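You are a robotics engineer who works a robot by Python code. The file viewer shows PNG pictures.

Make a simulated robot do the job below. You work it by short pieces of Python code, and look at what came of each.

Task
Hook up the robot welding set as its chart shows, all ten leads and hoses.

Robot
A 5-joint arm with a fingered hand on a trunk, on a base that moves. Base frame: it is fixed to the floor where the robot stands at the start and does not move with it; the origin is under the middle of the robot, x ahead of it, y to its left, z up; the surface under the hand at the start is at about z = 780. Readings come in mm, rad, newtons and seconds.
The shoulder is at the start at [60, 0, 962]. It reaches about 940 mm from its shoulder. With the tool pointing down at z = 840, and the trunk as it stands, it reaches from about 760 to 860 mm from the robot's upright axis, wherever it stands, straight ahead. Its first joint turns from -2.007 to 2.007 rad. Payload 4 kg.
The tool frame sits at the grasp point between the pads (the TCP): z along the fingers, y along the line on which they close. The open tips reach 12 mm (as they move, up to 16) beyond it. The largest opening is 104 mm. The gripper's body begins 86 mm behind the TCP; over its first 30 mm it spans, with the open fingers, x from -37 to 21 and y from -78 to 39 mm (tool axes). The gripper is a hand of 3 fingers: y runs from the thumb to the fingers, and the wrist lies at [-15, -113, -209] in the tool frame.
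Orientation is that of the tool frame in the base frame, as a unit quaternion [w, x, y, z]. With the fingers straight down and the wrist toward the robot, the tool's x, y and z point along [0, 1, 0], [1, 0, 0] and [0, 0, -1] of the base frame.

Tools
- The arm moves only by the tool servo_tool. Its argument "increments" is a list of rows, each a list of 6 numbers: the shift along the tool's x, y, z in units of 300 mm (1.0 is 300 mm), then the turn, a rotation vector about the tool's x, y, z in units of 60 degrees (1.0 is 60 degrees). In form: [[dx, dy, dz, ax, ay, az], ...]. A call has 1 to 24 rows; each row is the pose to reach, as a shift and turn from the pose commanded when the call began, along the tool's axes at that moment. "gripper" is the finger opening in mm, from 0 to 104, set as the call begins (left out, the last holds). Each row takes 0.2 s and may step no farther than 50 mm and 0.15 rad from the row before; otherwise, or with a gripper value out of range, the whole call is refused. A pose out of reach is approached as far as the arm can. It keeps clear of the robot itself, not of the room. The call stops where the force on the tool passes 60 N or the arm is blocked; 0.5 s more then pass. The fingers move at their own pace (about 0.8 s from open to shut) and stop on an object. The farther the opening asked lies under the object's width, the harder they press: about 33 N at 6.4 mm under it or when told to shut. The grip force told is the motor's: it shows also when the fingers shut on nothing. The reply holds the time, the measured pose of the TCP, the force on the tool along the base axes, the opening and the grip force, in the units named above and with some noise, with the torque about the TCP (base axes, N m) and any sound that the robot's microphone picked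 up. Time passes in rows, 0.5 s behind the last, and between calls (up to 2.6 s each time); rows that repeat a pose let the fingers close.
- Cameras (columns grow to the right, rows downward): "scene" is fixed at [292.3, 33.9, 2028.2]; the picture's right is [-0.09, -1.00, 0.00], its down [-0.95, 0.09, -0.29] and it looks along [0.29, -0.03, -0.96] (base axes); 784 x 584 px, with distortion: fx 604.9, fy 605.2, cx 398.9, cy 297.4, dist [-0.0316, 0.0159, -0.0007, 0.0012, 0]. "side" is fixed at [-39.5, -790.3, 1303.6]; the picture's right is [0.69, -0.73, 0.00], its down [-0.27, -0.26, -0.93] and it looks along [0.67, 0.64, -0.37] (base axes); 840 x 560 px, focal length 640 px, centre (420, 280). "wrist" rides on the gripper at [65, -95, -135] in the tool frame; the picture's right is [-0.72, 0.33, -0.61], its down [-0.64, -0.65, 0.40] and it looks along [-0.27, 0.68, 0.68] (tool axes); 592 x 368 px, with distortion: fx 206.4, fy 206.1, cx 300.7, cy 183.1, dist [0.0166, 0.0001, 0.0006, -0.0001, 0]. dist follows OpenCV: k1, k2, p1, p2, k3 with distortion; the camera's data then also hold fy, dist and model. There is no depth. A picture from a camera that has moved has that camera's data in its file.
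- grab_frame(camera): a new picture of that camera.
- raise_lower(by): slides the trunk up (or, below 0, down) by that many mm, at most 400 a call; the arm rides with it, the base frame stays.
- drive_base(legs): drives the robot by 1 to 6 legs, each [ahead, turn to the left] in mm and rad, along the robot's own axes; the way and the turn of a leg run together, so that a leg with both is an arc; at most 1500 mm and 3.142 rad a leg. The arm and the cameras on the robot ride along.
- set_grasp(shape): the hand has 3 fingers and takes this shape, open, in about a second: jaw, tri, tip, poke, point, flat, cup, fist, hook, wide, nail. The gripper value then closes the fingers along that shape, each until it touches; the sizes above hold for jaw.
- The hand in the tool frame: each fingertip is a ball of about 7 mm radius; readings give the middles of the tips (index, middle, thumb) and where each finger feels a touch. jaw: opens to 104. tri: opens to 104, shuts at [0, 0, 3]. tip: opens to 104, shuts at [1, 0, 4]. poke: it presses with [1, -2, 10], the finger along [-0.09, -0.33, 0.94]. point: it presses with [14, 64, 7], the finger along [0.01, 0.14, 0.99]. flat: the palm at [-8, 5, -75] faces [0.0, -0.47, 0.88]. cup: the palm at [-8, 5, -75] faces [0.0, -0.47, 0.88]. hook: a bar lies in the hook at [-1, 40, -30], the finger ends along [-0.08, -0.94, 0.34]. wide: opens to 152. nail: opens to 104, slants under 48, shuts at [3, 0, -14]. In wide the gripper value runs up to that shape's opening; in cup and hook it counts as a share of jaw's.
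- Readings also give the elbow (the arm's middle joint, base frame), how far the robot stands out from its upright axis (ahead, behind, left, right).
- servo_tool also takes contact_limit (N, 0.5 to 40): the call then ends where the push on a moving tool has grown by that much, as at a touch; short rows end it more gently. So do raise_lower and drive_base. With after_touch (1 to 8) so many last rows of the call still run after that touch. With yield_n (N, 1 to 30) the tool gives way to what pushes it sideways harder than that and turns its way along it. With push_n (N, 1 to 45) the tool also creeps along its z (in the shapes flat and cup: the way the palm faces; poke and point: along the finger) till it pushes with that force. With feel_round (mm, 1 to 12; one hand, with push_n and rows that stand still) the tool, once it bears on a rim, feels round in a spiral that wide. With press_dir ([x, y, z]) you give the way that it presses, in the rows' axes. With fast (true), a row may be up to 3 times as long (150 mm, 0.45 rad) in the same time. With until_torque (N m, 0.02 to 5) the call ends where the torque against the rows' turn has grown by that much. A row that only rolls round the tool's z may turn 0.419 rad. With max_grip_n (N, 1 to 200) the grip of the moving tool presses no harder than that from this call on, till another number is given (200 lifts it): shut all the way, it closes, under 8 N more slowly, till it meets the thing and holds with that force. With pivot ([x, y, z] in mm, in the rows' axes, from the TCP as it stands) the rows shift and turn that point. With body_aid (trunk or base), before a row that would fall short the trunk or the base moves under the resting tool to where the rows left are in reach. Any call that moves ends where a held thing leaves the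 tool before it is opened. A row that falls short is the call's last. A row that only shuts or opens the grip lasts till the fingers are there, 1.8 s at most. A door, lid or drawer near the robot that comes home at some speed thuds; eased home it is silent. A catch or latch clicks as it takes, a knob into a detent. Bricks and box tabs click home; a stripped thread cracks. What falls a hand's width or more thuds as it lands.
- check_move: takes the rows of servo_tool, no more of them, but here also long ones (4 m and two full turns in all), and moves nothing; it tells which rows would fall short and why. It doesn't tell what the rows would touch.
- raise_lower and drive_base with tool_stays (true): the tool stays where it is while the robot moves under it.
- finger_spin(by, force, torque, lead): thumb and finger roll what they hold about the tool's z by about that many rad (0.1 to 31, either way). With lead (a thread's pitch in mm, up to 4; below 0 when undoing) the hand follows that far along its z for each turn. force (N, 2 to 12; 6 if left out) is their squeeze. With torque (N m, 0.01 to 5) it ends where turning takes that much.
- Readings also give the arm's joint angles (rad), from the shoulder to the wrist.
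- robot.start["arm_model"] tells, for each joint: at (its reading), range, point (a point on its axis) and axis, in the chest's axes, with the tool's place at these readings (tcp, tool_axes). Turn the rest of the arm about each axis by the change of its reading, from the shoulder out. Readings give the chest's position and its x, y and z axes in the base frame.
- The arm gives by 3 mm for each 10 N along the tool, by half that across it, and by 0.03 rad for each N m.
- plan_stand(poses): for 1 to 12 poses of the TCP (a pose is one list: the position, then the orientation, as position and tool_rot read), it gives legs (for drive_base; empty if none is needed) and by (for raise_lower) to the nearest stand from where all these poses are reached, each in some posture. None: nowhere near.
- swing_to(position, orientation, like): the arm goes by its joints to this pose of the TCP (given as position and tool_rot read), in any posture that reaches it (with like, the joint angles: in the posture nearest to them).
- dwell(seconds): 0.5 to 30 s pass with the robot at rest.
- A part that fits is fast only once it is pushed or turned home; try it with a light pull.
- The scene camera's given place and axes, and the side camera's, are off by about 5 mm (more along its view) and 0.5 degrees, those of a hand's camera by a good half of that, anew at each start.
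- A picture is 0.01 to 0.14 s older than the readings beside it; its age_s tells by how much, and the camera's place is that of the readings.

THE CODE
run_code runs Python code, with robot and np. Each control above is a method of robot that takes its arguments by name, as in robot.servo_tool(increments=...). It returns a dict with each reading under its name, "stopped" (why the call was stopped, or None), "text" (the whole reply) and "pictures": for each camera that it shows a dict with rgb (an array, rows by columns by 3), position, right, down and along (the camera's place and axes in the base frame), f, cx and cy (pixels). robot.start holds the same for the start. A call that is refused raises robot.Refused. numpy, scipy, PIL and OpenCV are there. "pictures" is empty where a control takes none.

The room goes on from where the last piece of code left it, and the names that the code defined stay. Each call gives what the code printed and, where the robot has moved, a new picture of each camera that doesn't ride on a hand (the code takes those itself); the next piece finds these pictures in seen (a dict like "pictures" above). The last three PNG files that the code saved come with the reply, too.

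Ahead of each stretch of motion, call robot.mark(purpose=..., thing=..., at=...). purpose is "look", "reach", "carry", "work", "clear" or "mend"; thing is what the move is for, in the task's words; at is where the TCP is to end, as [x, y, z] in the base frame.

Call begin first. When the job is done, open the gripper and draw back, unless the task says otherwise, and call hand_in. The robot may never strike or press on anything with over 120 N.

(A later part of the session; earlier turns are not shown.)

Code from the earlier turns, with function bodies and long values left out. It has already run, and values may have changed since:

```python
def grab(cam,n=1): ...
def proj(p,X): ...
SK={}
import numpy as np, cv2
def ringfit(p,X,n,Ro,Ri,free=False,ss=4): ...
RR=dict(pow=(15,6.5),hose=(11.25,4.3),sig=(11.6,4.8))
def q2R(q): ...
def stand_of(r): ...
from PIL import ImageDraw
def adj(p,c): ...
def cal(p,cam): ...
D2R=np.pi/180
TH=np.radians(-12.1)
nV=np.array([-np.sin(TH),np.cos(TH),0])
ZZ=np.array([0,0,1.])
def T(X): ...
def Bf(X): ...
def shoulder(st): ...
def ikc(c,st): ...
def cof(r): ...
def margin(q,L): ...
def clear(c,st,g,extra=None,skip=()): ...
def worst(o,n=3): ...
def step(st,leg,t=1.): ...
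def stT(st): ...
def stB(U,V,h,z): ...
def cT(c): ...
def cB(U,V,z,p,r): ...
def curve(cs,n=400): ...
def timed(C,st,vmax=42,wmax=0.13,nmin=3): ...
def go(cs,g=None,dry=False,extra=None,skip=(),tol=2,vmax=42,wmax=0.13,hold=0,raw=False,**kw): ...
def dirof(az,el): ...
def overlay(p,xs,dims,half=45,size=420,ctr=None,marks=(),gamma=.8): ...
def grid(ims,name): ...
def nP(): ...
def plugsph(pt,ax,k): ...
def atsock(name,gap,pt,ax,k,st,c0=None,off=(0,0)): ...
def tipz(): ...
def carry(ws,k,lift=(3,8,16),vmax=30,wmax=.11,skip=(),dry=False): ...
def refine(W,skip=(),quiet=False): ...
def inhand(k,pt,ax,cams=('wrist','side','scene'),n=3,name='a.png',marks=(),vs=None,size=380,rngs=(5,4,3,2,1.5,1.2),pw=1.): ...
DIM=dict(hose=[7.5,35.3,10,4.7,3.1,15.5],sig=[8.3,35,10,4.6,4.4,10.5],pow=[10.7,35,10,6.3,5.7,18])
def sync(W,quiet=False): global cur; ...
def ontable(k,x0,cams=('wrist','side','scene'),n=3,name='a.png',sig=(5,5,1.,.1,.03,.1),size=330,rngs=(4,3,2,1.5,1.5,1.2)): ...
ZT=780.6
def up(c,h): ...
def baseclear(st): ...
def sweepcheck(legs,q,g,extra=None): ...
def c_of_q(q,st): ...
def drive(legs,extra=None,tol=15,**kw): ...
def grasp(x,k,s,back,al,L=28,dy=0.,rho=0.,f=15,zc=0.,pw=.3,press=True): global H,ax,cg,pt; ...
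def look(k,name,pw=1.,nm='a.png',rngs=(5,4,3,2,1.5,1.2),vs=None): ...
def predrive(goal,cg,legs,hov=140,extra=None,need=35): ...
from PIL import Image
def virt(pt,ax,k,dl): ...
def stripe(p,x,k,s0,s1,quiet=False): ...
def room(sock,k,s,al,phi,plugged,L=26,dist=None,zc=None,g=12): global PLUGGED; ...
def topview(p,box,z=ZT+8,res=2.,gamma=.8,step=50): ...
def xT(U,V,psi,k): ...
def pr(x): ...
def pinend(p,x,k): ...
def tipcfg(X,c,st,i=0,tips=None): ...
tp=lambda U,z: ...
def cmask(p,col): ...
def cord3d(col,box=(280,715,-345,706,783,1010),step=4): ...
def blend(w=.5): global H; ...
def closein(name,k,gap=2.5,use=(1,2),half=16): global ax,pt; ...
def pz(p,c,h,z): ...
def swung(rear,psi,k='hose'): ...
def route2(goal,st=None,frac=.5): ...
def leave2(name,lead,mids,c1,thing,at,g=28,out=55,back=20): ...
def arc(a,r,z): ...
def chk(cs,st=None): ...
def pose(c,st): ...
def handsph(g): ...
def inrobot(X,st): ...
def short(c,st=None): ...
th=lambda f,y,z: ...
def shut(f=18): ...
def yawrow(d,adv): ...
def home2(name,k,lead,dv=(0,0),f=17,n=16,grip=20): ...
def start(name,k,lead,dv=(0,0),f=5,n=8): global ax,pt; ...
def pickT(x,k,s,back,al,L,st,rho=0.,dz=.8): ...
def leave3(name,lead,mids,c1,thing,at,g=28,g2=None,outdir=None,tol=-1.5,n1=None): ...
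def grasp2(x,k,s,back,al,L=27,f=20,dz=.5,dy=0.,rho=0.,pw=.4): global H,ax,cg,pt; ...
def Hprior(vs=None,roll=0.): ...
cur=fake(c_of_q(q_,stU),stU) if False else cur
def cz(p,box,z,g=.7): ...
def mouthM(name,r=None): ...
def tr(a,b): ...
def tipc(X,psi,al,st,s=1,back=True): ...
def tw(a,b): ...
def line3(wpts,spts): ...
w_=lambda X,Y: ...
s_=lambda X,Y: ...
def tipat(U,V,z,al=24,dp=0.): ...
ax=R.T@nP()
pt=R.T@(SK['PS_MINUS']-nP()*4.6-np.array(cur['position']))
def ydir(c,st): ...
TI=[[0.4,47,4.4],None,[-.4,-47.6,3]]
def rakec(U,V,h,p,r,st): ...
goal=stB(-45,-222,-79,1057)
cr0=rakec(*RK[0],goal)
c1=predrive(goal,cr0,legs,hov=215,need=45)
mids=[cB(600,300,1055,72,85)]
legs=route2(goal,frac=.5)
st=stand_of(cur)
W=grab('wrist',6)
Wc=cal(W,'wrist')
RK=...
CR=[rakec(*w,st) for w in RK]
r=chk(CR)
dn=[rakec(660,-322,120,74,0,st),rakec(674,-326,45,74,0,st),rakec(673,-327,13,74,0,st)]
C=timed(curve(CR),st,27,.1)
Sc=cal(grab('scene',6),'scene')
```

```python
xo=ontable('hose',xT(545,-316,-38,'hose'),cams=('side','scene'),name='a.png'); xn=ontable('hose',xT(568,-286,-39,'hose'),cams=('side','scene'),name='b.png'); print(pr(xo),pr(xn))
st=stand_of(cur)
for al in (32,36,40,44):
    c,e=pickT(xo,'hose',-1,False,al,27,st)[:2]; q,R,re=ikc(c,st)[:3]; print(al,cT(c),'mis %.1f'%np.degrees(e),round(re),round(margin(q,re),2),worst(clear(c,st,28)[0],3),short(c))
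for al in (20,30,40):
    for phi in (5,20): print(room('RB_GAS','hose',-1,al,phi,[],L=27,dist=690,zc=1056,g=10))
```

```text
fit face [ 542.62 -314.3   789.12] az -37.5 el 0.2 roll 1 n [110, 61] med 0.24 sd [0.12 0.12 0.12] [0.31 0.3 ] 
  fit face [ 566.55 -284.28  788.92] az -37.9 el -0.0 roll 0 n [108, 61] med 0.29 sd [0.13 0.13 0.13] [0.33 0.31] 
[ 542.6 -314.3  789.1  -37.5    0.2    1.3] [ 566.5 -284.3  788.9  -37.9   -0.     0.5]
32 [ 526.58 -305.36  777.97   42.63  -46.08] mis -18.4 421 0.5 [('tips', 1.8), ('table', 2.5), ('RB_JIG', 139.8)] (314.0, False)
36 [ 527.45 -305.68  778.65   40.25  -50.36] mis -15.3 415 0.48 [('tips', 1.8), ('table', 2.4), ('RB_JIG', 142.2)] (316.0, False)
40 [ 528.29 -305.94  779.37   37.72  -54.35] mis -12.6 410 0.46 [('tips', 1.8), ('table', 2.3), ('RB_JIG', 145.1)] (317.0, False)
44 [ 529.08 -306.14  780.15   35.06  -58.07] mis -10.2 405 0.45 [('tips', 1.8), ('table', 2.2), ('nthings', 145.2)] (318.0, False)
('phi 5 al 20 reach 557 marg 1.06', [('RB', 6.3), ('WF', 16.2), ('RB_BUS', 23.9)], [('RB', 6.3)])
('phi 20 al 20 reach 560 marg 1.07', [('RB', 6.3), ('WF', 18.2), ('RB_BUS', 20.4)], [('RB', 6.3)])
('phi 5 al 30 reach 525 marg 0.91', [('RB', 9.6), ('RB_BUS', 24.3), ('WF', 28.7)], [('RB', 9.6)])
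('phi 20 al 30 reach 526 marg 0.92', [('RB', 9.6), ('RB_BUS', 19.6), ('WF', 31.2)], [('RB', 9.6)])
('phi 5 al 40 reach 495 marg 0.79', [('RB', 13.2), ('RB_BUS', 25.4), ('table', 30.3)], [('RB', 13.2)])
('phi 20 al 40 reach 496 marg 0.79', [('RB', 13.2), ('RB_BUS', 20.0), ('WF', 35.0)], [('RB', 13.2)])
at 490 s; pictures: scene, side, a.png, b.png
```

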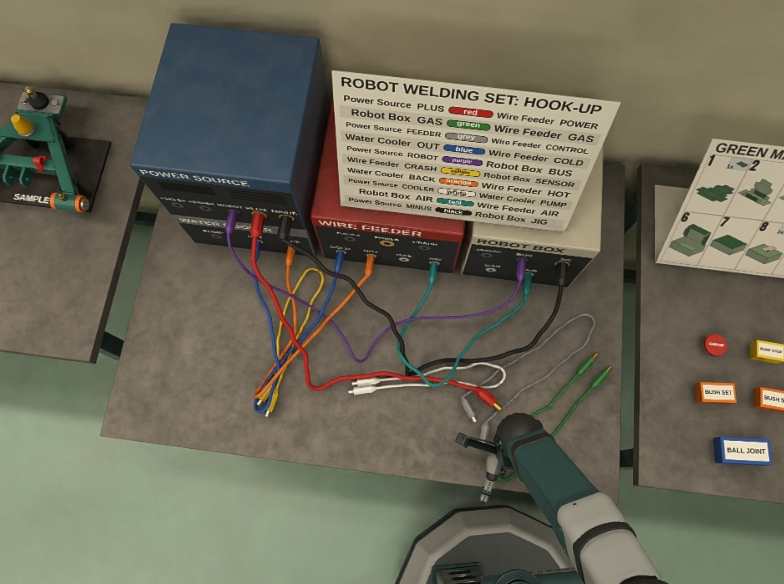

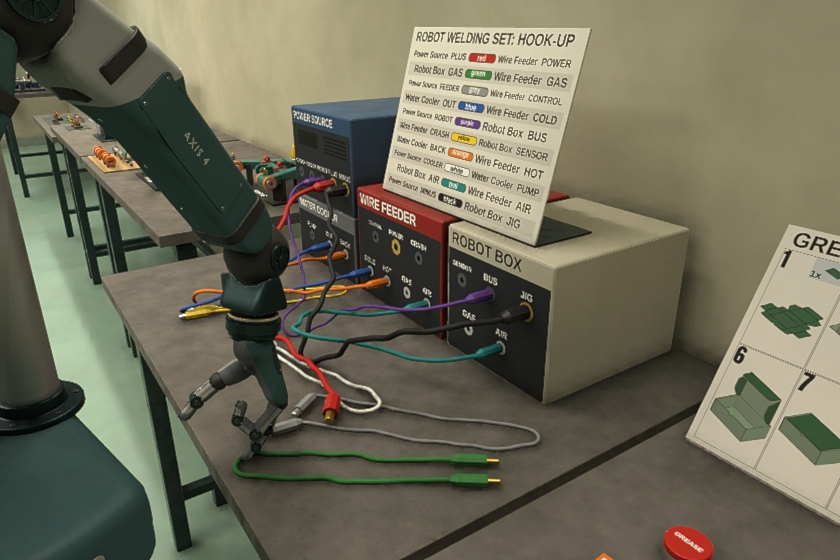

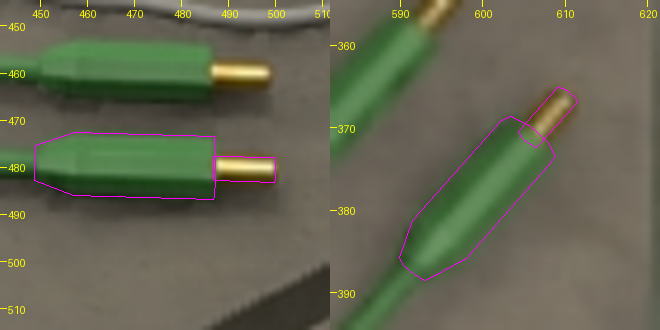

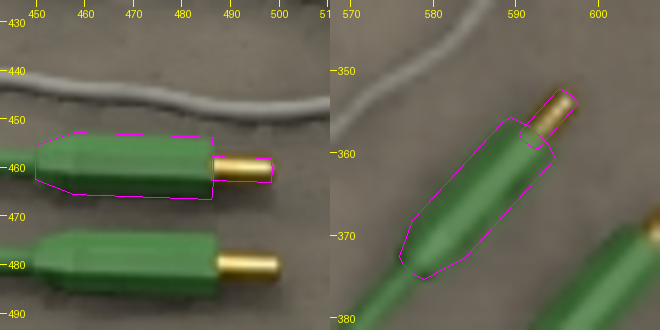

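```python
cg=pickT(xo,'hose',-1,False,38,27,st)[0]; c0=cof(cur)
fw=dirof(xo[3],0); sd=np.cross(ZZ,fw); g0=xo[:3]-fw*21+sd*((xn[:3]-xo[:3])@sd/2); g0[2]=ZT; print((xn[:3]-xo[:3])@sd,T(g0))
hv=tipcfg(g0+ZZ*42,cg,st,0,TI); Rn=q2R(cur['tool_rot'])
ws=[c0+np.r_[-Rn[:,2]*22+ZZ*3,0,0],cB(365,-130,880,92,25),cB(450,-235,885,62,-20),hv+np.r_[ZZ*22-fw*12,.05,.05],hv]
r=chk(ws); assert r['text'].startswith('every')
robot.mark(purpose='reach',thing='green hose, plug for Robot Box GAS',at=cg[:3].tolist())
go(ws,vmax=36,wmax=.145,tol=-2); print(tipz())
xo=ontable('hose',xo,name='a.png',size=400); print(pr(xo))
```

```text
38.382705280166036 [ 537.66 -286.29  780.6 ]
would fall short: row 3 (row 3: the arm can't take that pose from this posture; short by 114.0 mm and 0.663 rad; another posture of the arm reaches the last pose; with body_aid the robot looks for a place from which the rows are in reach)
fingertips at the last pose, as now bent (base frame): [[466.0, -394.0, 823.0], [410.0, -395.0, 869.0], [380.0, -435.0, 824.0]]
Traceback (most recent call last):
  File "code240", line 5, in <module>
    r=chk(ws); assert r['text'].startswith('every')
                      ~~~~~~~~~~~~~~~~~~~~^^^^^^^^^
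AssertionError
at 490 s; pictures: scene, side
```

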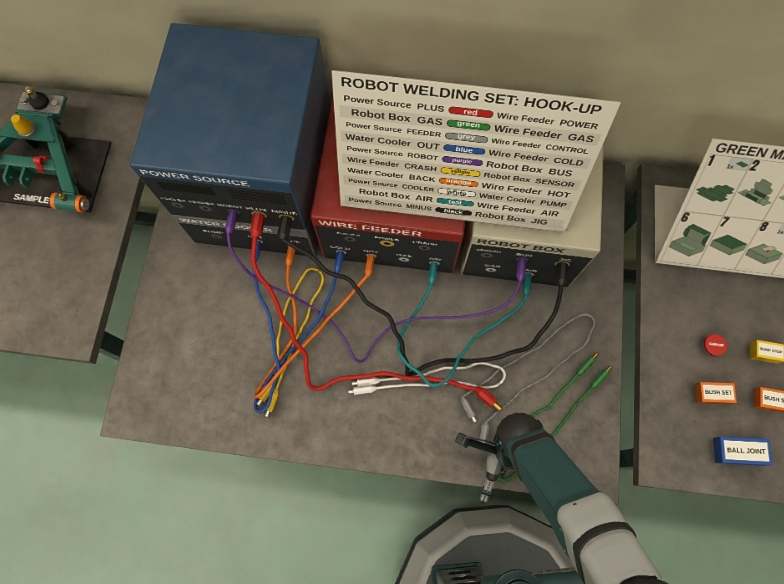

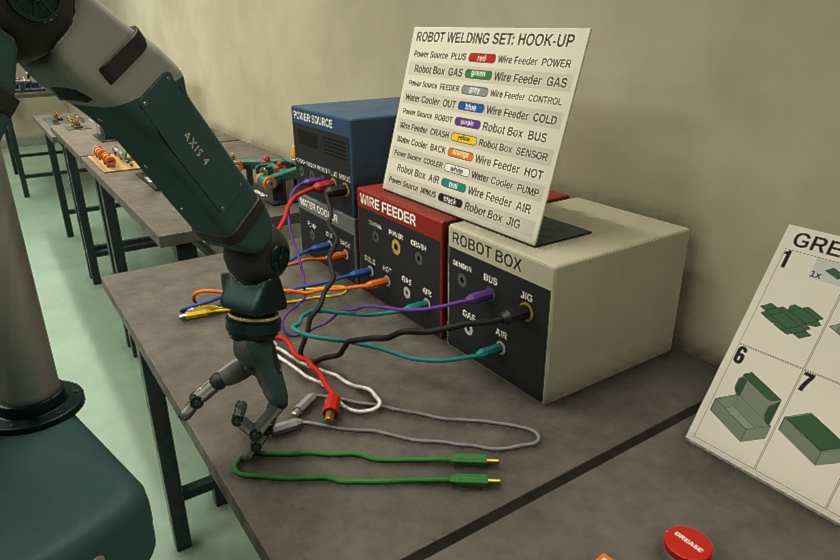

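```python
C=list(timed(curve([c0]+ws),st,36,.145)); print(len(C))
dnc=[tipcfg(g0+ZZ*h,cg,st,0,TI) for h in (26,14,8.8)]
r=chk((C+dnc+[cg])[:24])
if r['text'].startswith('every'):
    robot.mark(purpose='reach',thing='green hose, plug for Robot Box GAS',at=cg[:3].tolist())
    go(C,raw=True,tol=-2); print(tipz())
    xo=ontable('hose',xo,name='a.png',size=400); print(pr(xo))
```

```text
15
every row is in reach
fingertips at the last pose, as now bent (base frame): [[495.0, -393.0, 775.0], [439.0, -394.0, 821.0], [410.0, -434.0, 776.0]]
rows 15 clear [('tips', 11.1), ('table', 15.4), ('nthings', 128.9), ('RB_JIG', 149.7)] margin 0.16
t 493.9 stop None c [ 499.83 -315.44  826.6    39.11  -52.7 ] st [ -45.39 -221.43  -78.31 1056.6 ] F [-0.09 -0.53 -0.1 ] g 83.2 0.0 
    joints allow a turn about the tool's z of : [0.0, 0.0]
   err [ 0.81 -2.29  0.29  0.11 -0.3 ]
[42.88 43.48]
  fit face [ 544.01 -313.    787.69] az -38.8 el 1.4 roll 3 n [84, 107, 19] med 0.42 sd [0.16 0.1  0.13] [0.3  0.31] 
  sync [ 0.1   1.55 -0.52]
[ 544.  -313.   787.7  -38.8    1.4    2.9]
at 494 s; pictures: scene, side, a.png
```

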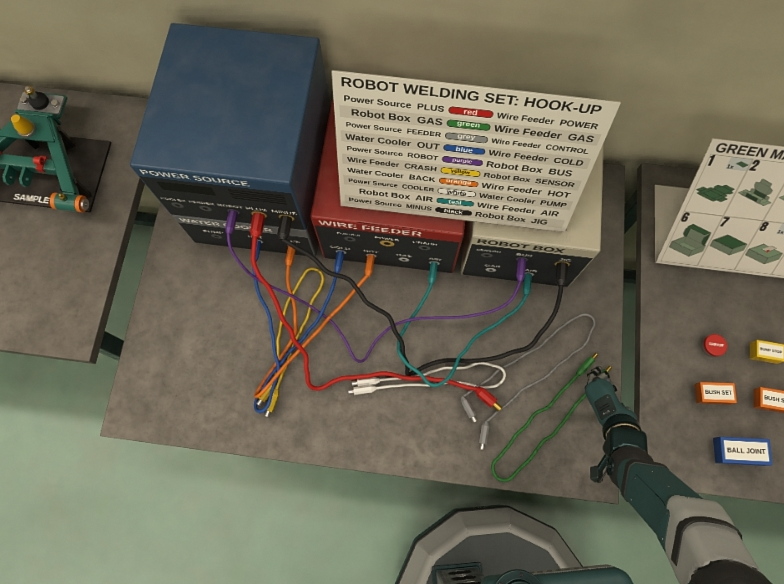

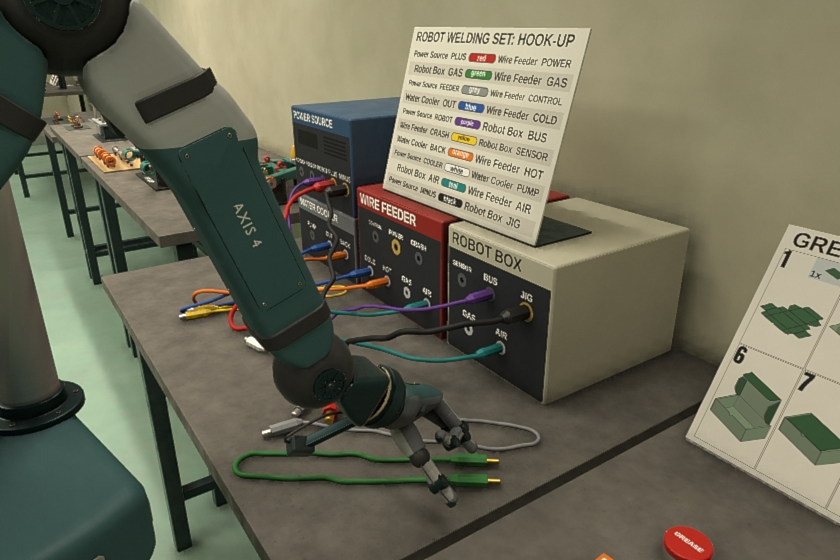

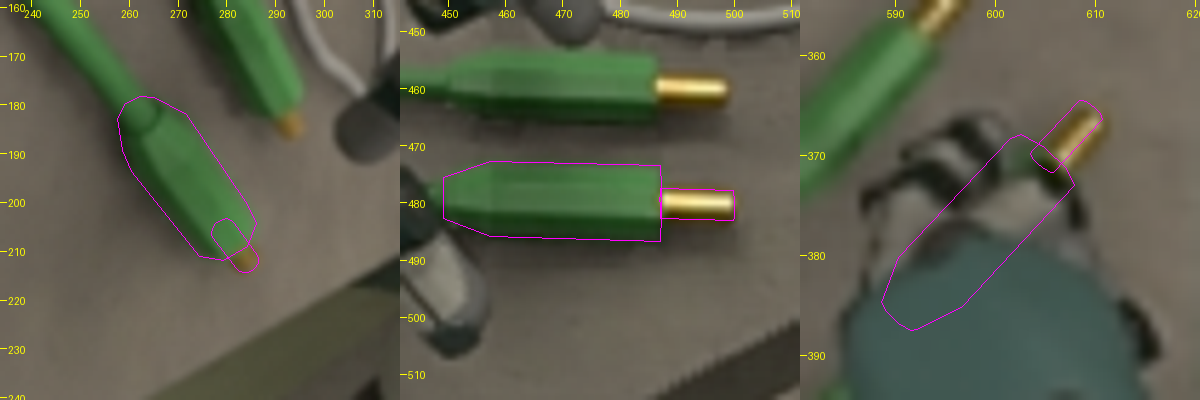

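```python
st=stand_of(cur); xo[:2]=Bf([543.4,-313.5,0])[:2]; xo[3]=-38*D2R+TH; xo[2]=ZT+7.5; xo[4]=0
cg=pickT(xo,'hose',-1,False,38,27,st)[0]; tips=[cur['fingertips'][0],None,cur['fingertips'][2]]
fw=dirof(xo[3],0); sd=np.cross(ZZ,fw); g0=xo[:3]-fw*21+sd*18.8; g0[2]=ZT
hs=handsph(80); Rg=ikc(cg,st)[1]; print('camera height at pick',((cg[:3]+hs[44:46,:3]@Rg.T)[:,2]-hs[44:46,3]-ZT))
C=[tipcfg(g0+ZZ*h+sd*a,cg,st,0,tips) for h,a in((30,0),(17,0),(10,.5),(9.2,5),(9.2,14),(9.2,24),(9.2,30),(9.2,31))]
robot.mark(purpose='work',thing='green hose: part its two plugs to make room for the fingers',at=C[-1][:3].tolist())
go(C,raw=True,tol=-2); print(tipz())
robot.mark(purpose='reach',thing='green hose, plug for Robot Box GAS',at=cg[:3].tolist())
c0=cof(cur); c1=up(cg,c0[2]-cg[2]+2)
go([c0+(c1-c0)*t for t in (.4,.85,1.)],g=28,raw=True,tol=-2); print(cur['fingertips'],tipz())
xo=ontable('hose',xo,name='a.png',size=400,cams=('wrist','side')); print(pr(xo))
```

```text
camera height at pick []
rows 8 clear [('tips', 1.4), ('table', 7.0), ('nthings', 129.4), ('RB_JIG', 140.8)] margin 0.35
t 496.0 stop None c [ 520.23 -290.4   792.9    39.18  -52.38] st [ -45.37 -221.53  -78.31 1056.6 ] F [ 0.59  0.13 -0.1 ] g 83.2 0.0 
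    joints allow a turn about the tool's z of : [0.0, 0.0]
   err [ 0.2  -0.91  0.13  0.18  0.02]
[9.17 9.78]
rows 3 clear [('tips', 16.5), ('table', 17.1), ('RB_JIG', 138.0), ('nthings', 148.1)] margin 0.45
t 497.7 stop None c [ 527.04 -304.49  794.3    38.97  -52.27] st [ -45.27 -221.51  -78.31 1056.6 ] F [-0.68 -0.15 -0.1 ] g 27.3 0.1 
    joints allow a turn about the tool's z of : [0.0, 0.0]
   err [-1.77  0.35 -0.6  -0.03  0.12]
[[2.4, 20.8, -14.0], [-9.0, -3.8, -47.4], [2.1, -20.9, -15.3]] [23.28 24.45]
  fit face [ 543.73 -313.52  787.97] az -38.0 el 0.3 roll 1 n [68, 83] med 0.38 sd [0.21 0.16 0.19] [0.43 0.4 ] 
  sync [ 1.23 -0.01 -0.45]
[ 543.7 -313.5  788.   -38.     0.3    1.2]
at 498 s; pictures: scene, side, a.png
```

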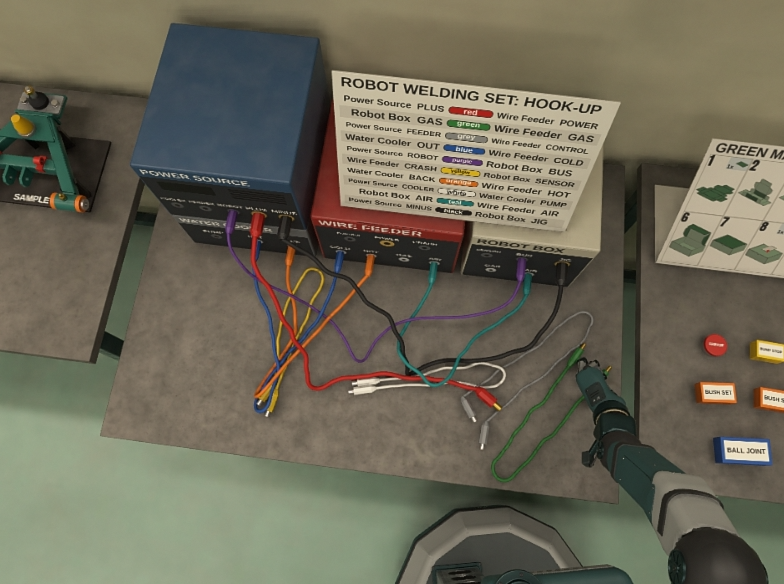

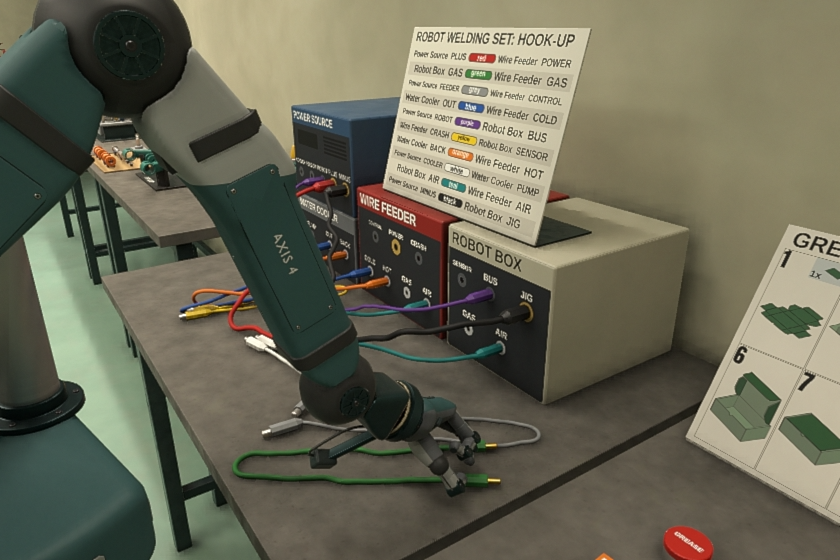

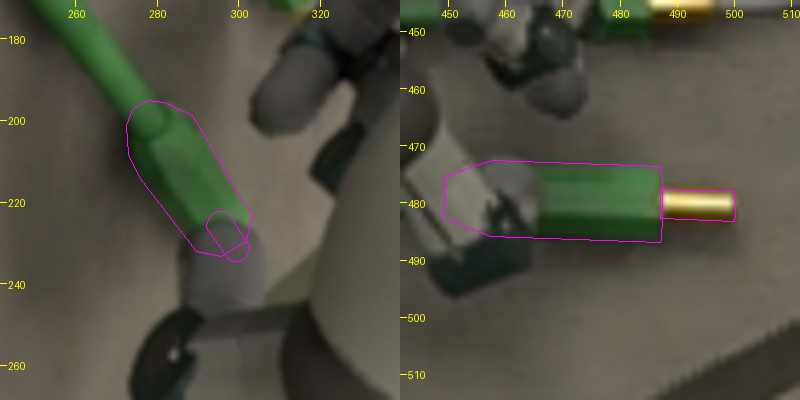

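```python
ok=grasp(xo,'hose',-1,False,38,L=28,f=18); print(ok,pt,ax,np.degrees(np.arcsin(ax[2])))
```

```text
mis -13.3
rows 4 clear [('tips', 4.3), ('table', 4.9), ('RB_JIG', 139.0), ('nthings', 148.8)] margin 0.46
t 498.8 stop None c [ 527.45 -304.5   783.3    38.92  -52.53] st [ -45.18 -221.49  -78.31 1056.6 ] F [ 0.38 -0.33  0.9 ] g 28.3 0.0 
    joints allow a turn about the tool's z of : [0.0, 0.0]
   err [-0.92 -0.28  1.8  -0.08 -0.14]
t 500.0 stop None c [ 528.53 -303.35  778.3    38.92  -52.45] st [ -45.27 -221.51  -78.31 1056.6 ] F [-0.1   0.49 -0.3 ] g 28.3 0.1 
    mean force : [-0.01, -0.22, -0.12]
    joints allow a turn about the tool's z of : [0.0, 0.0]
tips at [7.25 8.54]
t 501.5 stop None c [ 528.18 -303.63  779.4    38.92  -52.48] st [ -45.39 -221.43  -78.31 1056.6 ] F [-0.62  0.99  0.9 ] g 10.5 7.7 
    mean force : [-0.16, -0.09, 0.59]
    touch : [[1.2, 7.2, -9.7], None, [2.8, -8.1, -13.8]]
    joints allow a turn about the tool's z of : [0.0, 0.0]
[[4.5, 11.8, -13.1], [-8.4, -4.2, -52.1], [3.2, -13.9, -16.2]] [6.34 9.57]
  fit face [ 538.79 -317.79  788.89] az -49.5 el 0.9 roll -2 n [39, 90, 31] med 0.52 sd [0.14 0.13 0.13] [0.44 0.38] 
  in hand [-19.82  -0.42   3.46] [-0.797, 0.034, 0.603] offset y,out [-0.36  0.19] L 29.8
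True [-19.82  -0.42   3.46] [-0.8   0.03  0.6 ] 37.1114477194805
at 502 s; pictures: scene, side, a.png
```

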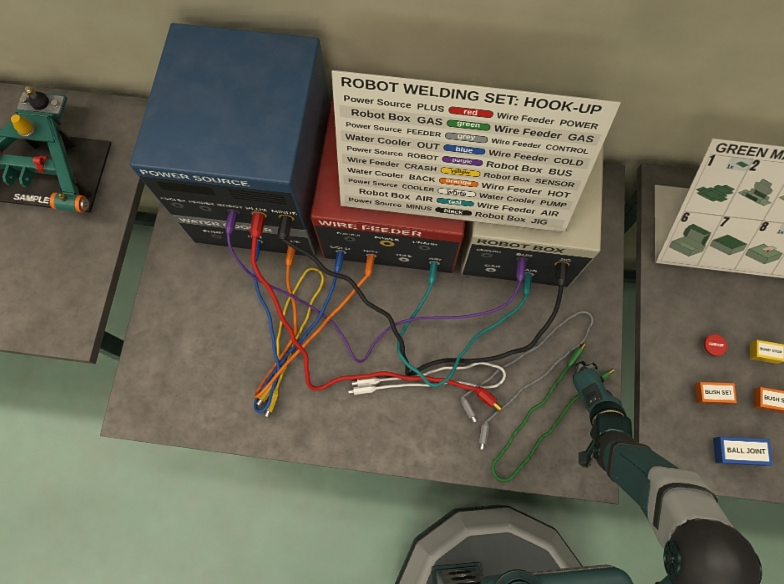

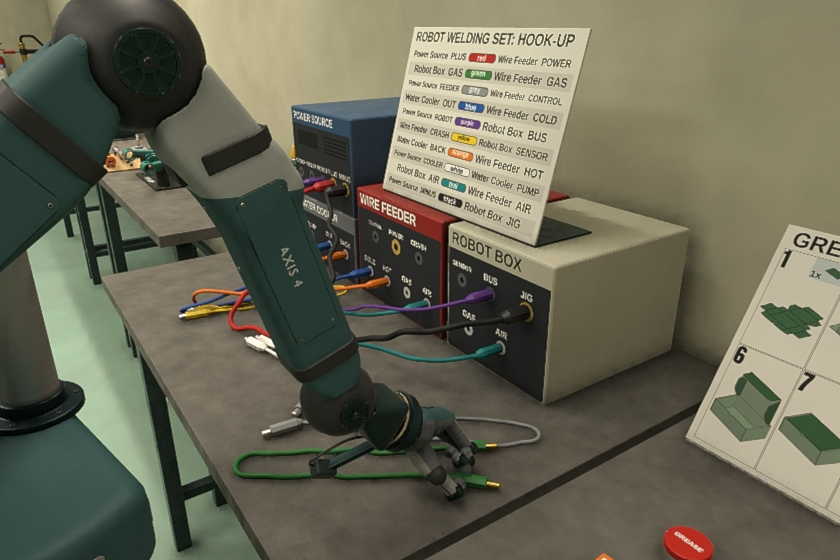

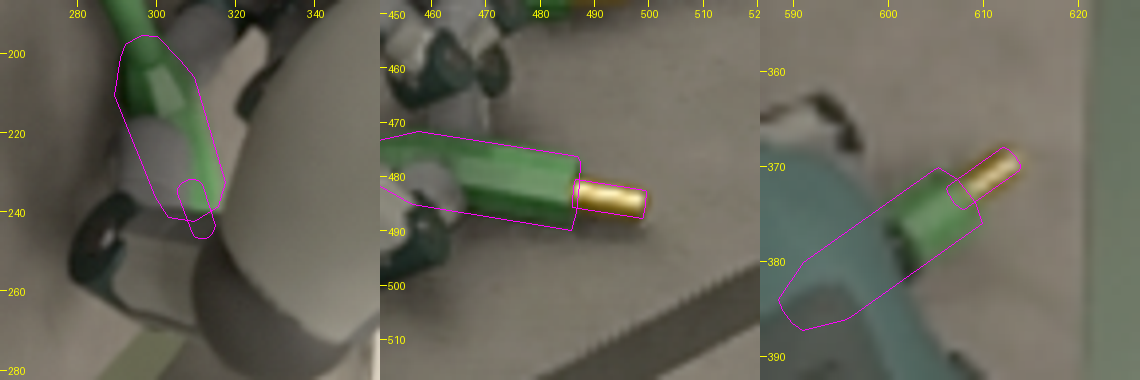

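```python
st=stand_of(cur)
opts={'stay':st,'low70':st+np.r_[0,0,0,-70],'turn25':step(st,[0,25*D2R]),'f30t25':step(st,[30,25*D2R]),'turn40':step(st,[0,40*D2R])}
for n,s_ in opts.items():
    o=[]
    for al in (20,28,37):
        a_=np.array([-np.cos(al*D2R),0,np.sin(al*D2R)]); p_=np.array([3.8,-1,-14.6])+29.8*a_
        c=atsock('RB_GAS',-16,p_,a_,'hose',s_); o.append(round(ikc(c,s_)[2]))
    print(n,stT(s_),T(shoulder(s_)),o,round(baseclear(s_)))
```

```text
stay [ -45.39 -221.43  -78.31 1056.6 ] [ -33.24 -280.19 1056.7 ] [717, 690, 662] 379
low70 [ -45.39 -221.43  -78.31  986.6 ] [ -33.24 -280.19  986.7 ] [720, 693, 663] 379
turn25 [ -45.39 -221.43  -53.31 1056.6 ] [  -9.54 -269.55 1056.7 ] [691, 664, 636] 379
f30t25 [ -33.2  -248.58  -53.31 1056.6 ] [   2.65 -296.7  1056.7 ] [688, 661, 632] 364
turn40 [ -45.39 -221.43  -38.31 1056.6 ] [   1.69 -258.63 1056.7 ] [677, 650, 622] 379
at 502 s; pictures: none, as the robot has not moved
```

```python
st=stand_of(cur); goal=stB(-8,15,-86,1056.6); legs=route2(goal,frac=.6); print([(round(a),round(np.degrees(b),1)) for a,b in legs])
ci=atsock('RB_GAS',13,pt,ax,'hose',goal); print(cT(ci),ikc(ci,goal)[2])
q=ikc(cB(590,-50,985,np.degrees(ci[3]),np.degrees(ci[4])),goal)[0]; c1=c_of_q(q,st); print(cT(c1))
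print(sweepcheck(legs,q,10,plugsph(pt,ax,'hose')))
robot.mark(purpose='carry',thing='green plug to Robot Box GAS',at=ci[:3].tolist())
carry([cB(530,-295,860,45,-60),cB(548,-240,950,54,-76),c1],'hose',vmax=32,wmax=.12); print(cur['fingertips'])
if cur['fingertips'][0][1]-cur['fingertips'][2][1]>19: drive(legs,plugsph(pt,ax,'hose'))
H=inhand('hose',pt,ax,pw=.5); print(np.degrees(np.arcsin(H[1][2])))
```

```text
[(-146, np.float64(-38.3)), (-97, np.float64(30.6))]
[ 674.63  -55.68  828.37   59.82 -109.93] 561.529276438232
[ 555.94 -205.91  985.     59.82 -109.93]
drive [[-146.01, -0.67], [-97.34, 0.53]] -> [  -8.    15.   -86.  1056.6] legs clear 379 maxU -8 [('RB_BUS', 77.5), ('RB_JIG', 84.9), ('RB', 97.7)] tcp [[455.0, -440.0, 985.0], [590.0, -50.0, 985.0]]
(np.float64(77.48455100821056), np.float64(379.1941102023678), np.float64(-7.588989642151114))
rows 16 clear [('table', 3.3), ('tips', 5.2), ('RB_JIG', 92.7), ('RB_BUS', 127.1)] margin 0.40
t 505.3 stop None c [ 554.59 -208.79  986.4    59.83 -110.09] st [ -45.27 -221.51  -78.31 1056.6 ] F [-0.79  0.34 -0.7 ] g 9.9 8.1 
    touch : [[1.6, 7.3, -11.1], None, [0.7, -7.4, -12.4]]
    joints allow a turn about the tool's z of : [0.0, 0.0]
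   err [-1.35 -2.87  1.4   0.01 -0.16]
[[2.7, 12.1, -12.9], [-8.5, -1.8, -58.9], [2.1, -13.9, -14.8]]
drive [[-146.01, -0.67], [-97.34, 0.53]] -> [  -7.88   14.92  -86.   1056.6 ] legs clear 379 maxU -7 [('RB_BUS', 79.0), ('RB_JIG', 86.4), ('RB', 99.4)] tcp [[452.0, -441.0, 986.0], [588.0, -53.0, 986.0]]
t 509.2 stop None c [ 589.21  -68.31  985.8    59.61 -110.28] st [  -2.49   15.93  -87.37 1056.2 ] F [-0.36  0.23  0.3 ] g 9.7 7.6 
    touch : [[1.9, 7.3, -12.7], None, [1.0, -8.4, -12.7]]
  fit face [ 607.84  -56.52 1002.28] az 10.6 el 18.1 roll -52 n [44, 57, 48] med 0.54 sd [0.15 0.11 0.16] [0.21 0.35] 
  in hand [-25.61  -2.45  -4.61] [-0.96, -0.029, 0.278] offset y,out [-0.06  1.05] L 29.7
16.12506065101584
at 509 s; pictures: scene, side, a.png
```

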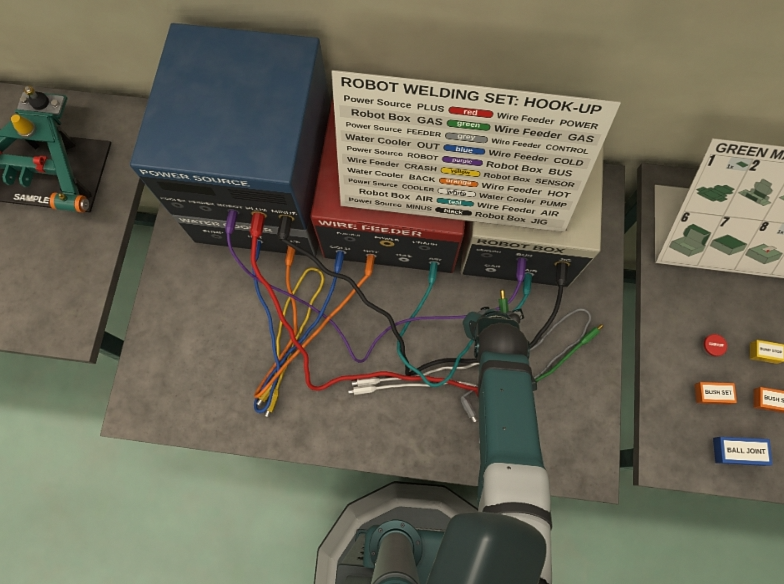

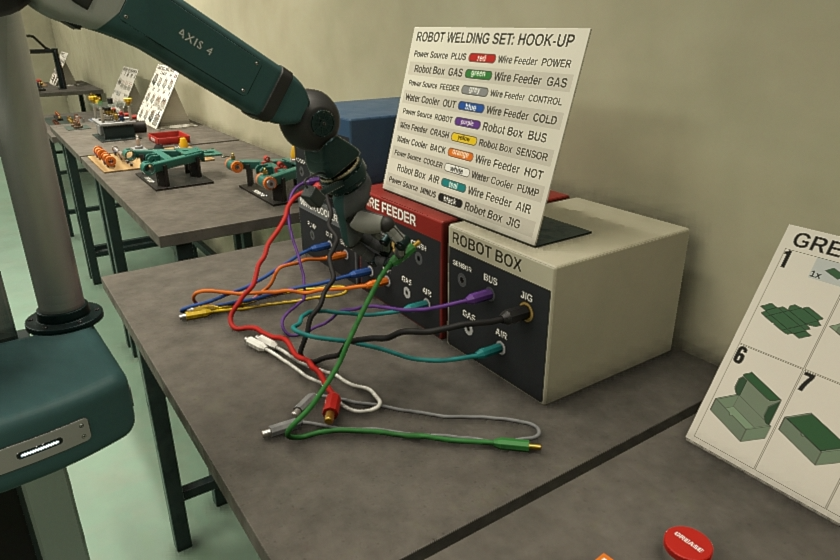

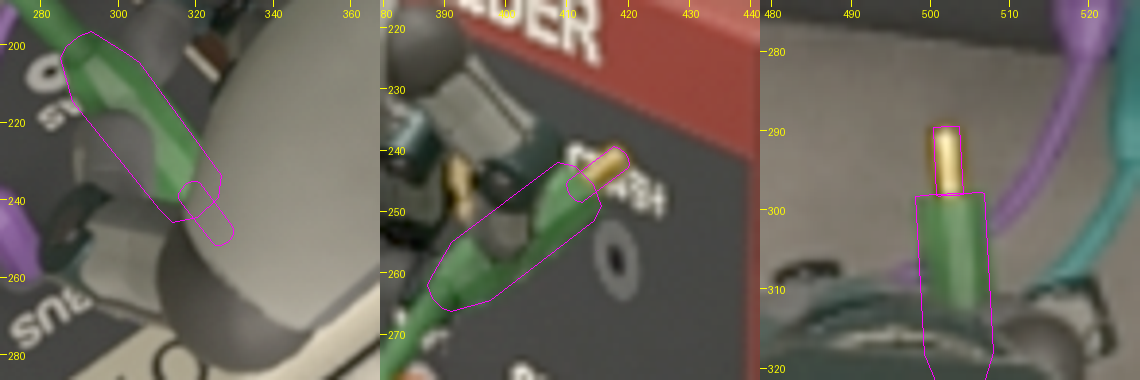

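```python
pt,ax=H[0],H[1]; sync(H[3][0][0],True); st=stand_of(cur)
PC={}
for col in ('purple','teal'):
    P=np.array(cord3d(col,box=(440,700,-140,300,783,960),step=4)); PC[col]=P
    print(col,[(v,np.median(P[np.abs(P[:,1]-v)<5][:,[0,2]],axis=0).round().tolist()) for v in range(-100,260,30) if (np.abs(P[:,1]-v)<5).any()])
hs=handsph(10)
for dl in (0,10):
    pv,av=virt(pt,ax,'hose',dl)
    for gp in (13,-16):
        c=atsock('RB_GAS',gp,pv,av,'hose',st,c0=cof(cur)); q,R,re=ikc(c,st)[:3]; X=np.array([T(c[:3]+R@h[:3]) for h in hs])
        print(dl,gp,cT(c),round(re),worst(clear(c,st,10,skip=('RB_GAS',))[0],3))
        if gp==13: print('   cam',X[44].round(),'palm',X[32].round(),'wrist',X[43].round(),'thumb kn',X[16].round(),'index kn',X[6].round(),X[9].round())
```

```text
purple [(-100, [684.0, 919.0]), (-70, [624.0, 903.0]), (-40, [608.0, 895.0]), (-10, [600.0, 891.0]), (20, [596.0, 883.0]), (50, [594.0, 871.0]), (80, [592.0, 859.0]), (110, [588.0, 847.0]), (140, [572.0, 823.0]), (170, [550.0, 799.0]), (200, [500.0, 801.0]), (230, [528.0, 815.0])]
teal [(-100, [634.0, 827.0]), (-70, [600.0, 827.0]), (-40, [576.0, 835.0]), (-10, [536.0, 895.0]), (20, [472.0, 871.0]), (50, [460.0, 871.0]), (80, [490.0, 839.0]), (110, [512.0, 839.0])]
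0 13 [669.12 -56.06 825.78  78.18 -98.77] 629 [('RB_BUS', 25.8), ('table', 33.6), ('RB', 38.5)]
   cam [569. -66. 980.] palm [657.  -3. 920.] wrist [ 629.  -20. 1058.] thumb kn [664. -72. 861.] index kn [660. -20. 822.] [648.  -3. 835.]
0 -16 [698.12 -56.18 825.78  78.18 -98.87] 658 [('RB', 9.5), ('WF', 13.9), ('RB_BUS', 25.5)]
10 13 [ 671.7   -60.59  820.81   70.45 -105.6 ] 597 [('table', 26.1), ('RB_BUS', 26.6), ('tips', 35.2)]
   cam [553. -78. 960.] palm [641.  -8. 911.] wrist [ 597.  -25. 1044.] thumb kn [663. -76. 855.] index kn [659. -26. 815.] [644. -10. 826.]
10 -16 [ 700.7   -60.72  820.81   70.45 -105.69] 626 [('RB', 12.3), ('RB_BUS', 25.2), ('table', 26.1)]
at 509 s; pictures: none, as the robot has not moved
```

```python
pv,av=virt(pt,ax,'hose',6); ci=atsock('RB_GAS',14,pv,av,'hose',st,c0=cof(cur)); p_,r_=np.degrees(ci[3:])
ws=[cB(640,-50,968,p_-4,r_-2),cB(667,-45,918,p_,r_),cB(669,-50,860,p_,r_),ci]
carry(ws,'hose',lift=(),vmax=24,wmax=.1,skip=('RB_GAS',))
H3=H=look('hose','RB_GAS',pw=.5); print(np.degrees(np.arcsin(H[1][2])),cur['fingertips'])
```

```text
rows 11 clear [('RB', 14.0), ('RB_BUS', 18.1), ('table', 29.2), ('tips', 37.8)] margin 0.38
t 512.6 stop None c [ 669.65  -59.96  822.8    73.51 -103.08] st [  -2.55   15.71  -87.37 1056.2 ] F [ 0.12 -0.08  0.3 ] g 8.9 8.1 
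    touch : [[1.9, 5.7, -12.3], None, [2.1, -7.5, -13.6]]
    joints allow a turn about the tool's z of : [0.0, 0.0]
   err [ 0.12 -1.22  0.1  -0.01 -0.28]
  no rings
  fit face [690.61 -53.87 830.01] az 2.3 el -6.1 roll -32 n [50, 51, 0] med 0.51 sd [0.25 0.27 0.27] [0.43 0.44] 
  in hand [-23.33  -0.25  -0.98] [-0.902, 0.07, 0.427] offset y,out [-0.78  0.6 ] L 29.0
  tip-socket [-15.    -2.71  -7.66] ang [ 2.52 -6.06]
25.280015385921367 [[3.1, 11.0, -12.9], [-8.5, -1.8, -58.9], [2.1, -13.9, -14.8]]
at 513 s; pictures: scene, side, a.png
```

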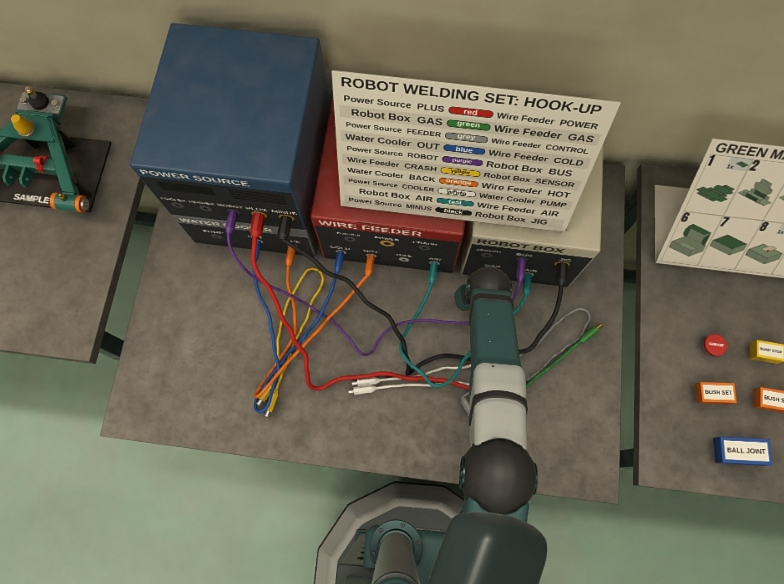

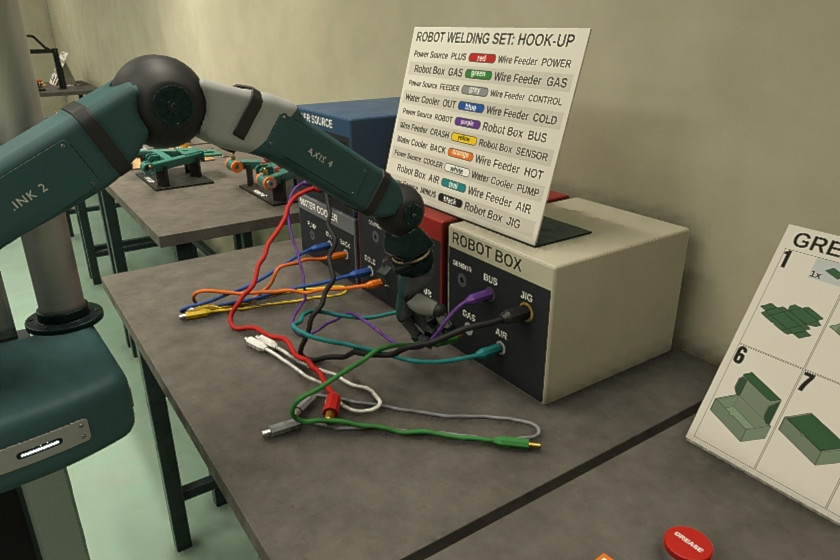

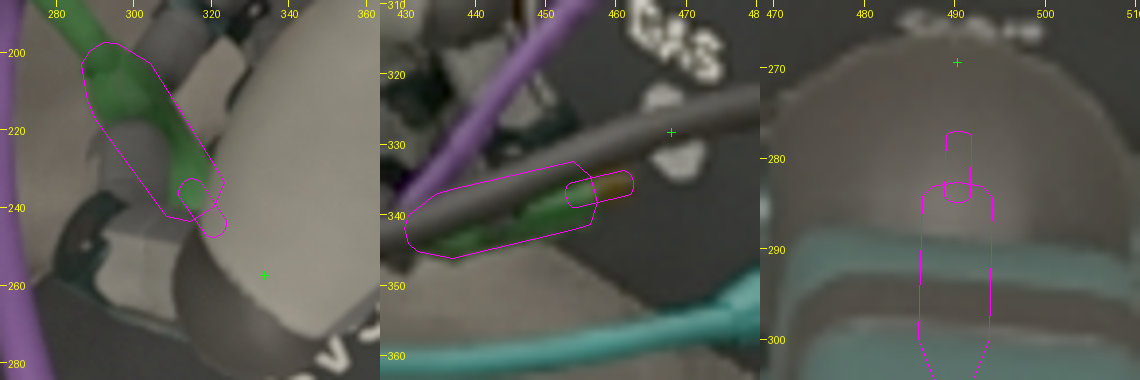

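```python
W=grab('wrist',8); Wc=cal(W,'wrist'); im=cz(Wc,(0,0,592,368),2,.6); d=ImageDraw.Draw(im)
for n in SK:
    X=SK[n]; 
    if (X-np.array(Wc['position']))@np.array(Wc['along'])>20:
        u=proj(Wc,X[None])[0]*2+.5; d.line([u[0]-6,u[1],u[0]+6,u[1]],fill='cyan'); d.line([u[0],u[1]-6,u[0],u[1]+6],fill='cyan'); d.text((u[0]+6,u[1]),n,fill='yellow')
im.save('b.png')
vs=[(W,'wrist'),(grab('side',16),'side'),(grab('scene',2),'scene')]
pt,ax=H[0],H[1]; H3=look('hose','RB_GAS',pw=.3,vs=vs,nm=None,rngs=(2,1.5,1.2,1.2)); sync(W)
Dc=cal(*vs[1]); print(stripe(Dc,H3[2],'hose',5,12)); 
grid([[overlay(Dc,[H3[2]],[DIM['hose']],half=22,size=600,ctr=H3[2][:3]+nP()*8,gamma=.55,marks=[SK['RB_GAS']]),overlay(Wc,[H3[2]],[DIM['hose']],half=35,size=600,gamma=.55)]],'a.png')
```

```text
fit face [690.6  -53.75 830.1 ] az 2.4 el -6.4 roll -39 n [51, 48, 0] med 0.38 sd [0.23 0.2  0.22] [0.32 0.48] 
  in hand [-23.38  -0.22  -1.11] [-0.9, 0.075, 0.43] offset y,out [-0.92  0.38] L 28.9
  tip-socket [-15.02  -2.56  -7.66] ang [ 2.63 -6.4 ]
  sync [-0.29 -0.25 -0.09]
  stripe [1.31 1.03 0.52 0.37 0.22] th -60
(array([-0.18, -0.47, -0.86]), np.float64(0.6896952575832059))
at 513 s; pictures: b.png, a.png
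```

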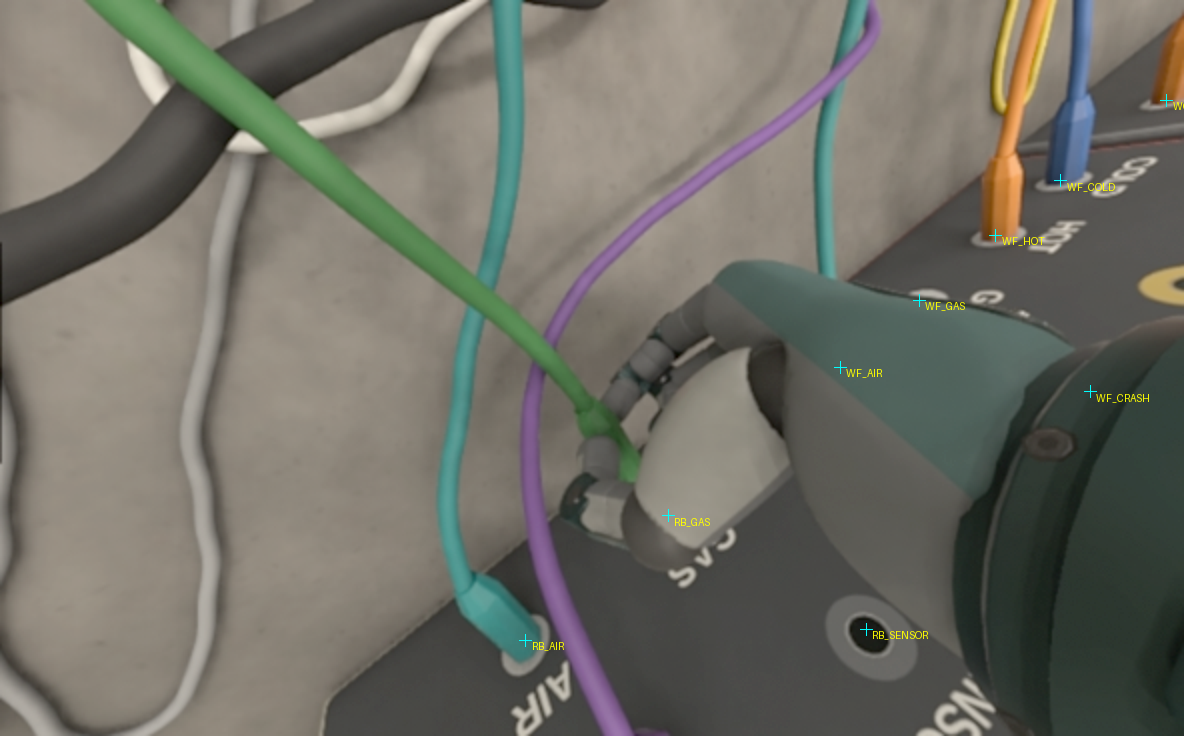

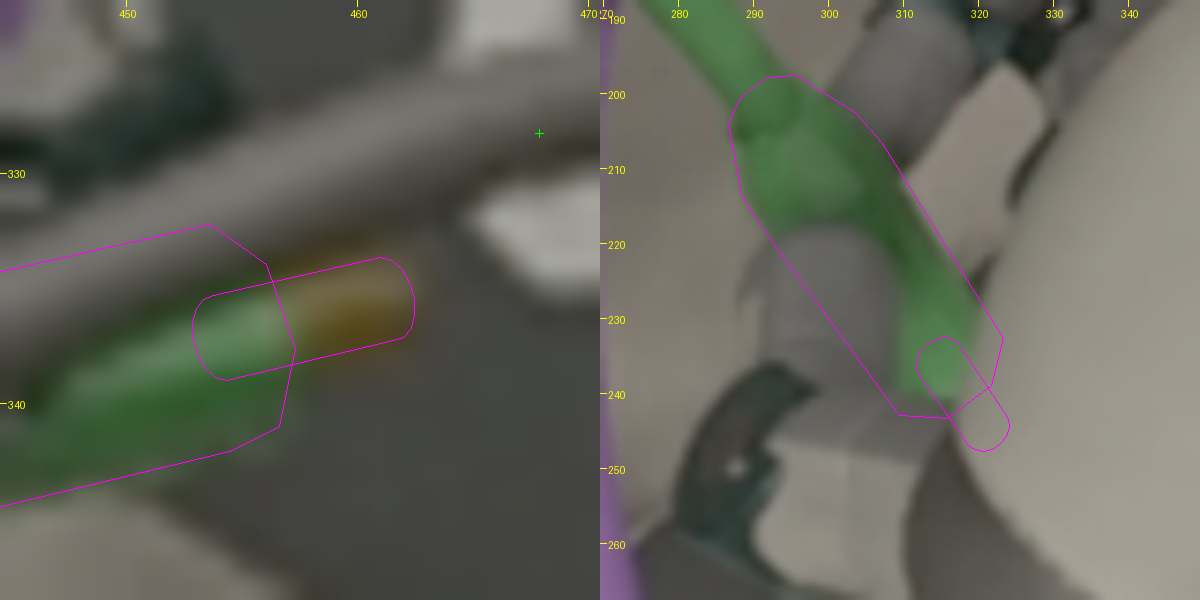

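```python
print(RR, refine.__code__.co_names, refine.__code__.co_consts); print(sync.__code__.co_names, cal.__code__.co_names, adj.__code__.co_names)
try: print(ringfit(Wc,SK['RB_SENSOR'],nP(),*RR['sig'][:2]))
except Exception as ex: print('err',ex)
an=np.linspace(0,6.283,25)[:-1]; v_=np.cross(ZZ,nP())
def ringmarks(n,k): return [SK[n]+r*(np.cos(a)*v_+np.sin(a)*ZZ) for r in RR[k][:2] for a in an]
def ringpic(p,n,k,half=22,size=380):
    u=proj(p,SK[n][None])[0]; h=half*p['f']/((SK[n]-np.array(p['position']))@np.array(p['along'])); z=size/(2*h)
    M=np.array([[z,0,size/2-z*u[0]],[0,z,size/2-z*u[1]]]); a=cv2.warpAffine(np.asarray(p['rgb']).astype(np.float32),M,(size,size),flags=cv2.INTER_CUBIC)
    im=Image.fromarray((255*np.clip(a/255,0,1)**.6).astype(np.uint8)); d=ImageDraw.Draw(im)
    for q in proj(p,np.array(ringmarks(n,k))): X_,Y_=(q-u)*z+size/2; d.ellipse([X_-1.5,Y_-1.5,X_+1.5,Y_+1.5],fill='magenta')
    d.text((4,4),n,fill='yellow'); return im
grid([[ringpic(Wc,n,k) for n,k in(('RB_SENSOR','sig'),('RB_AIR','hose'),('WF_HOT','hose'),('WF_POWER','pow'))]],'a.png')
```

```text
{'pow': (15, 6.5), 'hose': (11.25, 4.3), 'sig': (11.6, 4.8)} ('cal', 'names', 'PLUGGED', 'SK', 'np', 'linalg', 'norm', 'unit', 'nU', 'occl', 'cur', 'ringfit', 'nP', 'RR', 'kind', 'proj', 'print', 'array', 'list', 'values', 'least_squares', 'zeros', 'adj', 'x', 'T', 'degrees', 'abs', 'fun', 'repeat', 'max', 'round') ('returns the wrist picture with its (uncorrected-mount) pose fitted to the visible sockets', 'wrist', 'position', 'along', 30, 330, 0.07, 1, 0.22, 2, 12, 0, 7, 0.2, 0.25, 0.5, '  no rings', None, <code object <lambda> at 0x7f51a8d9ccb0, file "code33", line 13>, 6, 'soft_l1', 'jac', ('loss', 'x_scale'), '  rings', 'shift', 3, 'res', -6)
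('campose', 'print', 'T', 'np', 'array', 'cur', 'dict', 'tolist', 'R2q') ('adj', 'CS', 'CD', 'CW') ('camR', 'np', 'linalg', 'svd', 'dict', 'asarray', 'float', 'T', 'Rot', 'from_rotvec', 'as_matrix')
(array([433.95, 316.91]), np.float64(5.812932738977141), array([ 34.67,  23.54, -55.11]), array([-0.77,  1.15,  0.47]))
at 513 s; pictures: a.png
```

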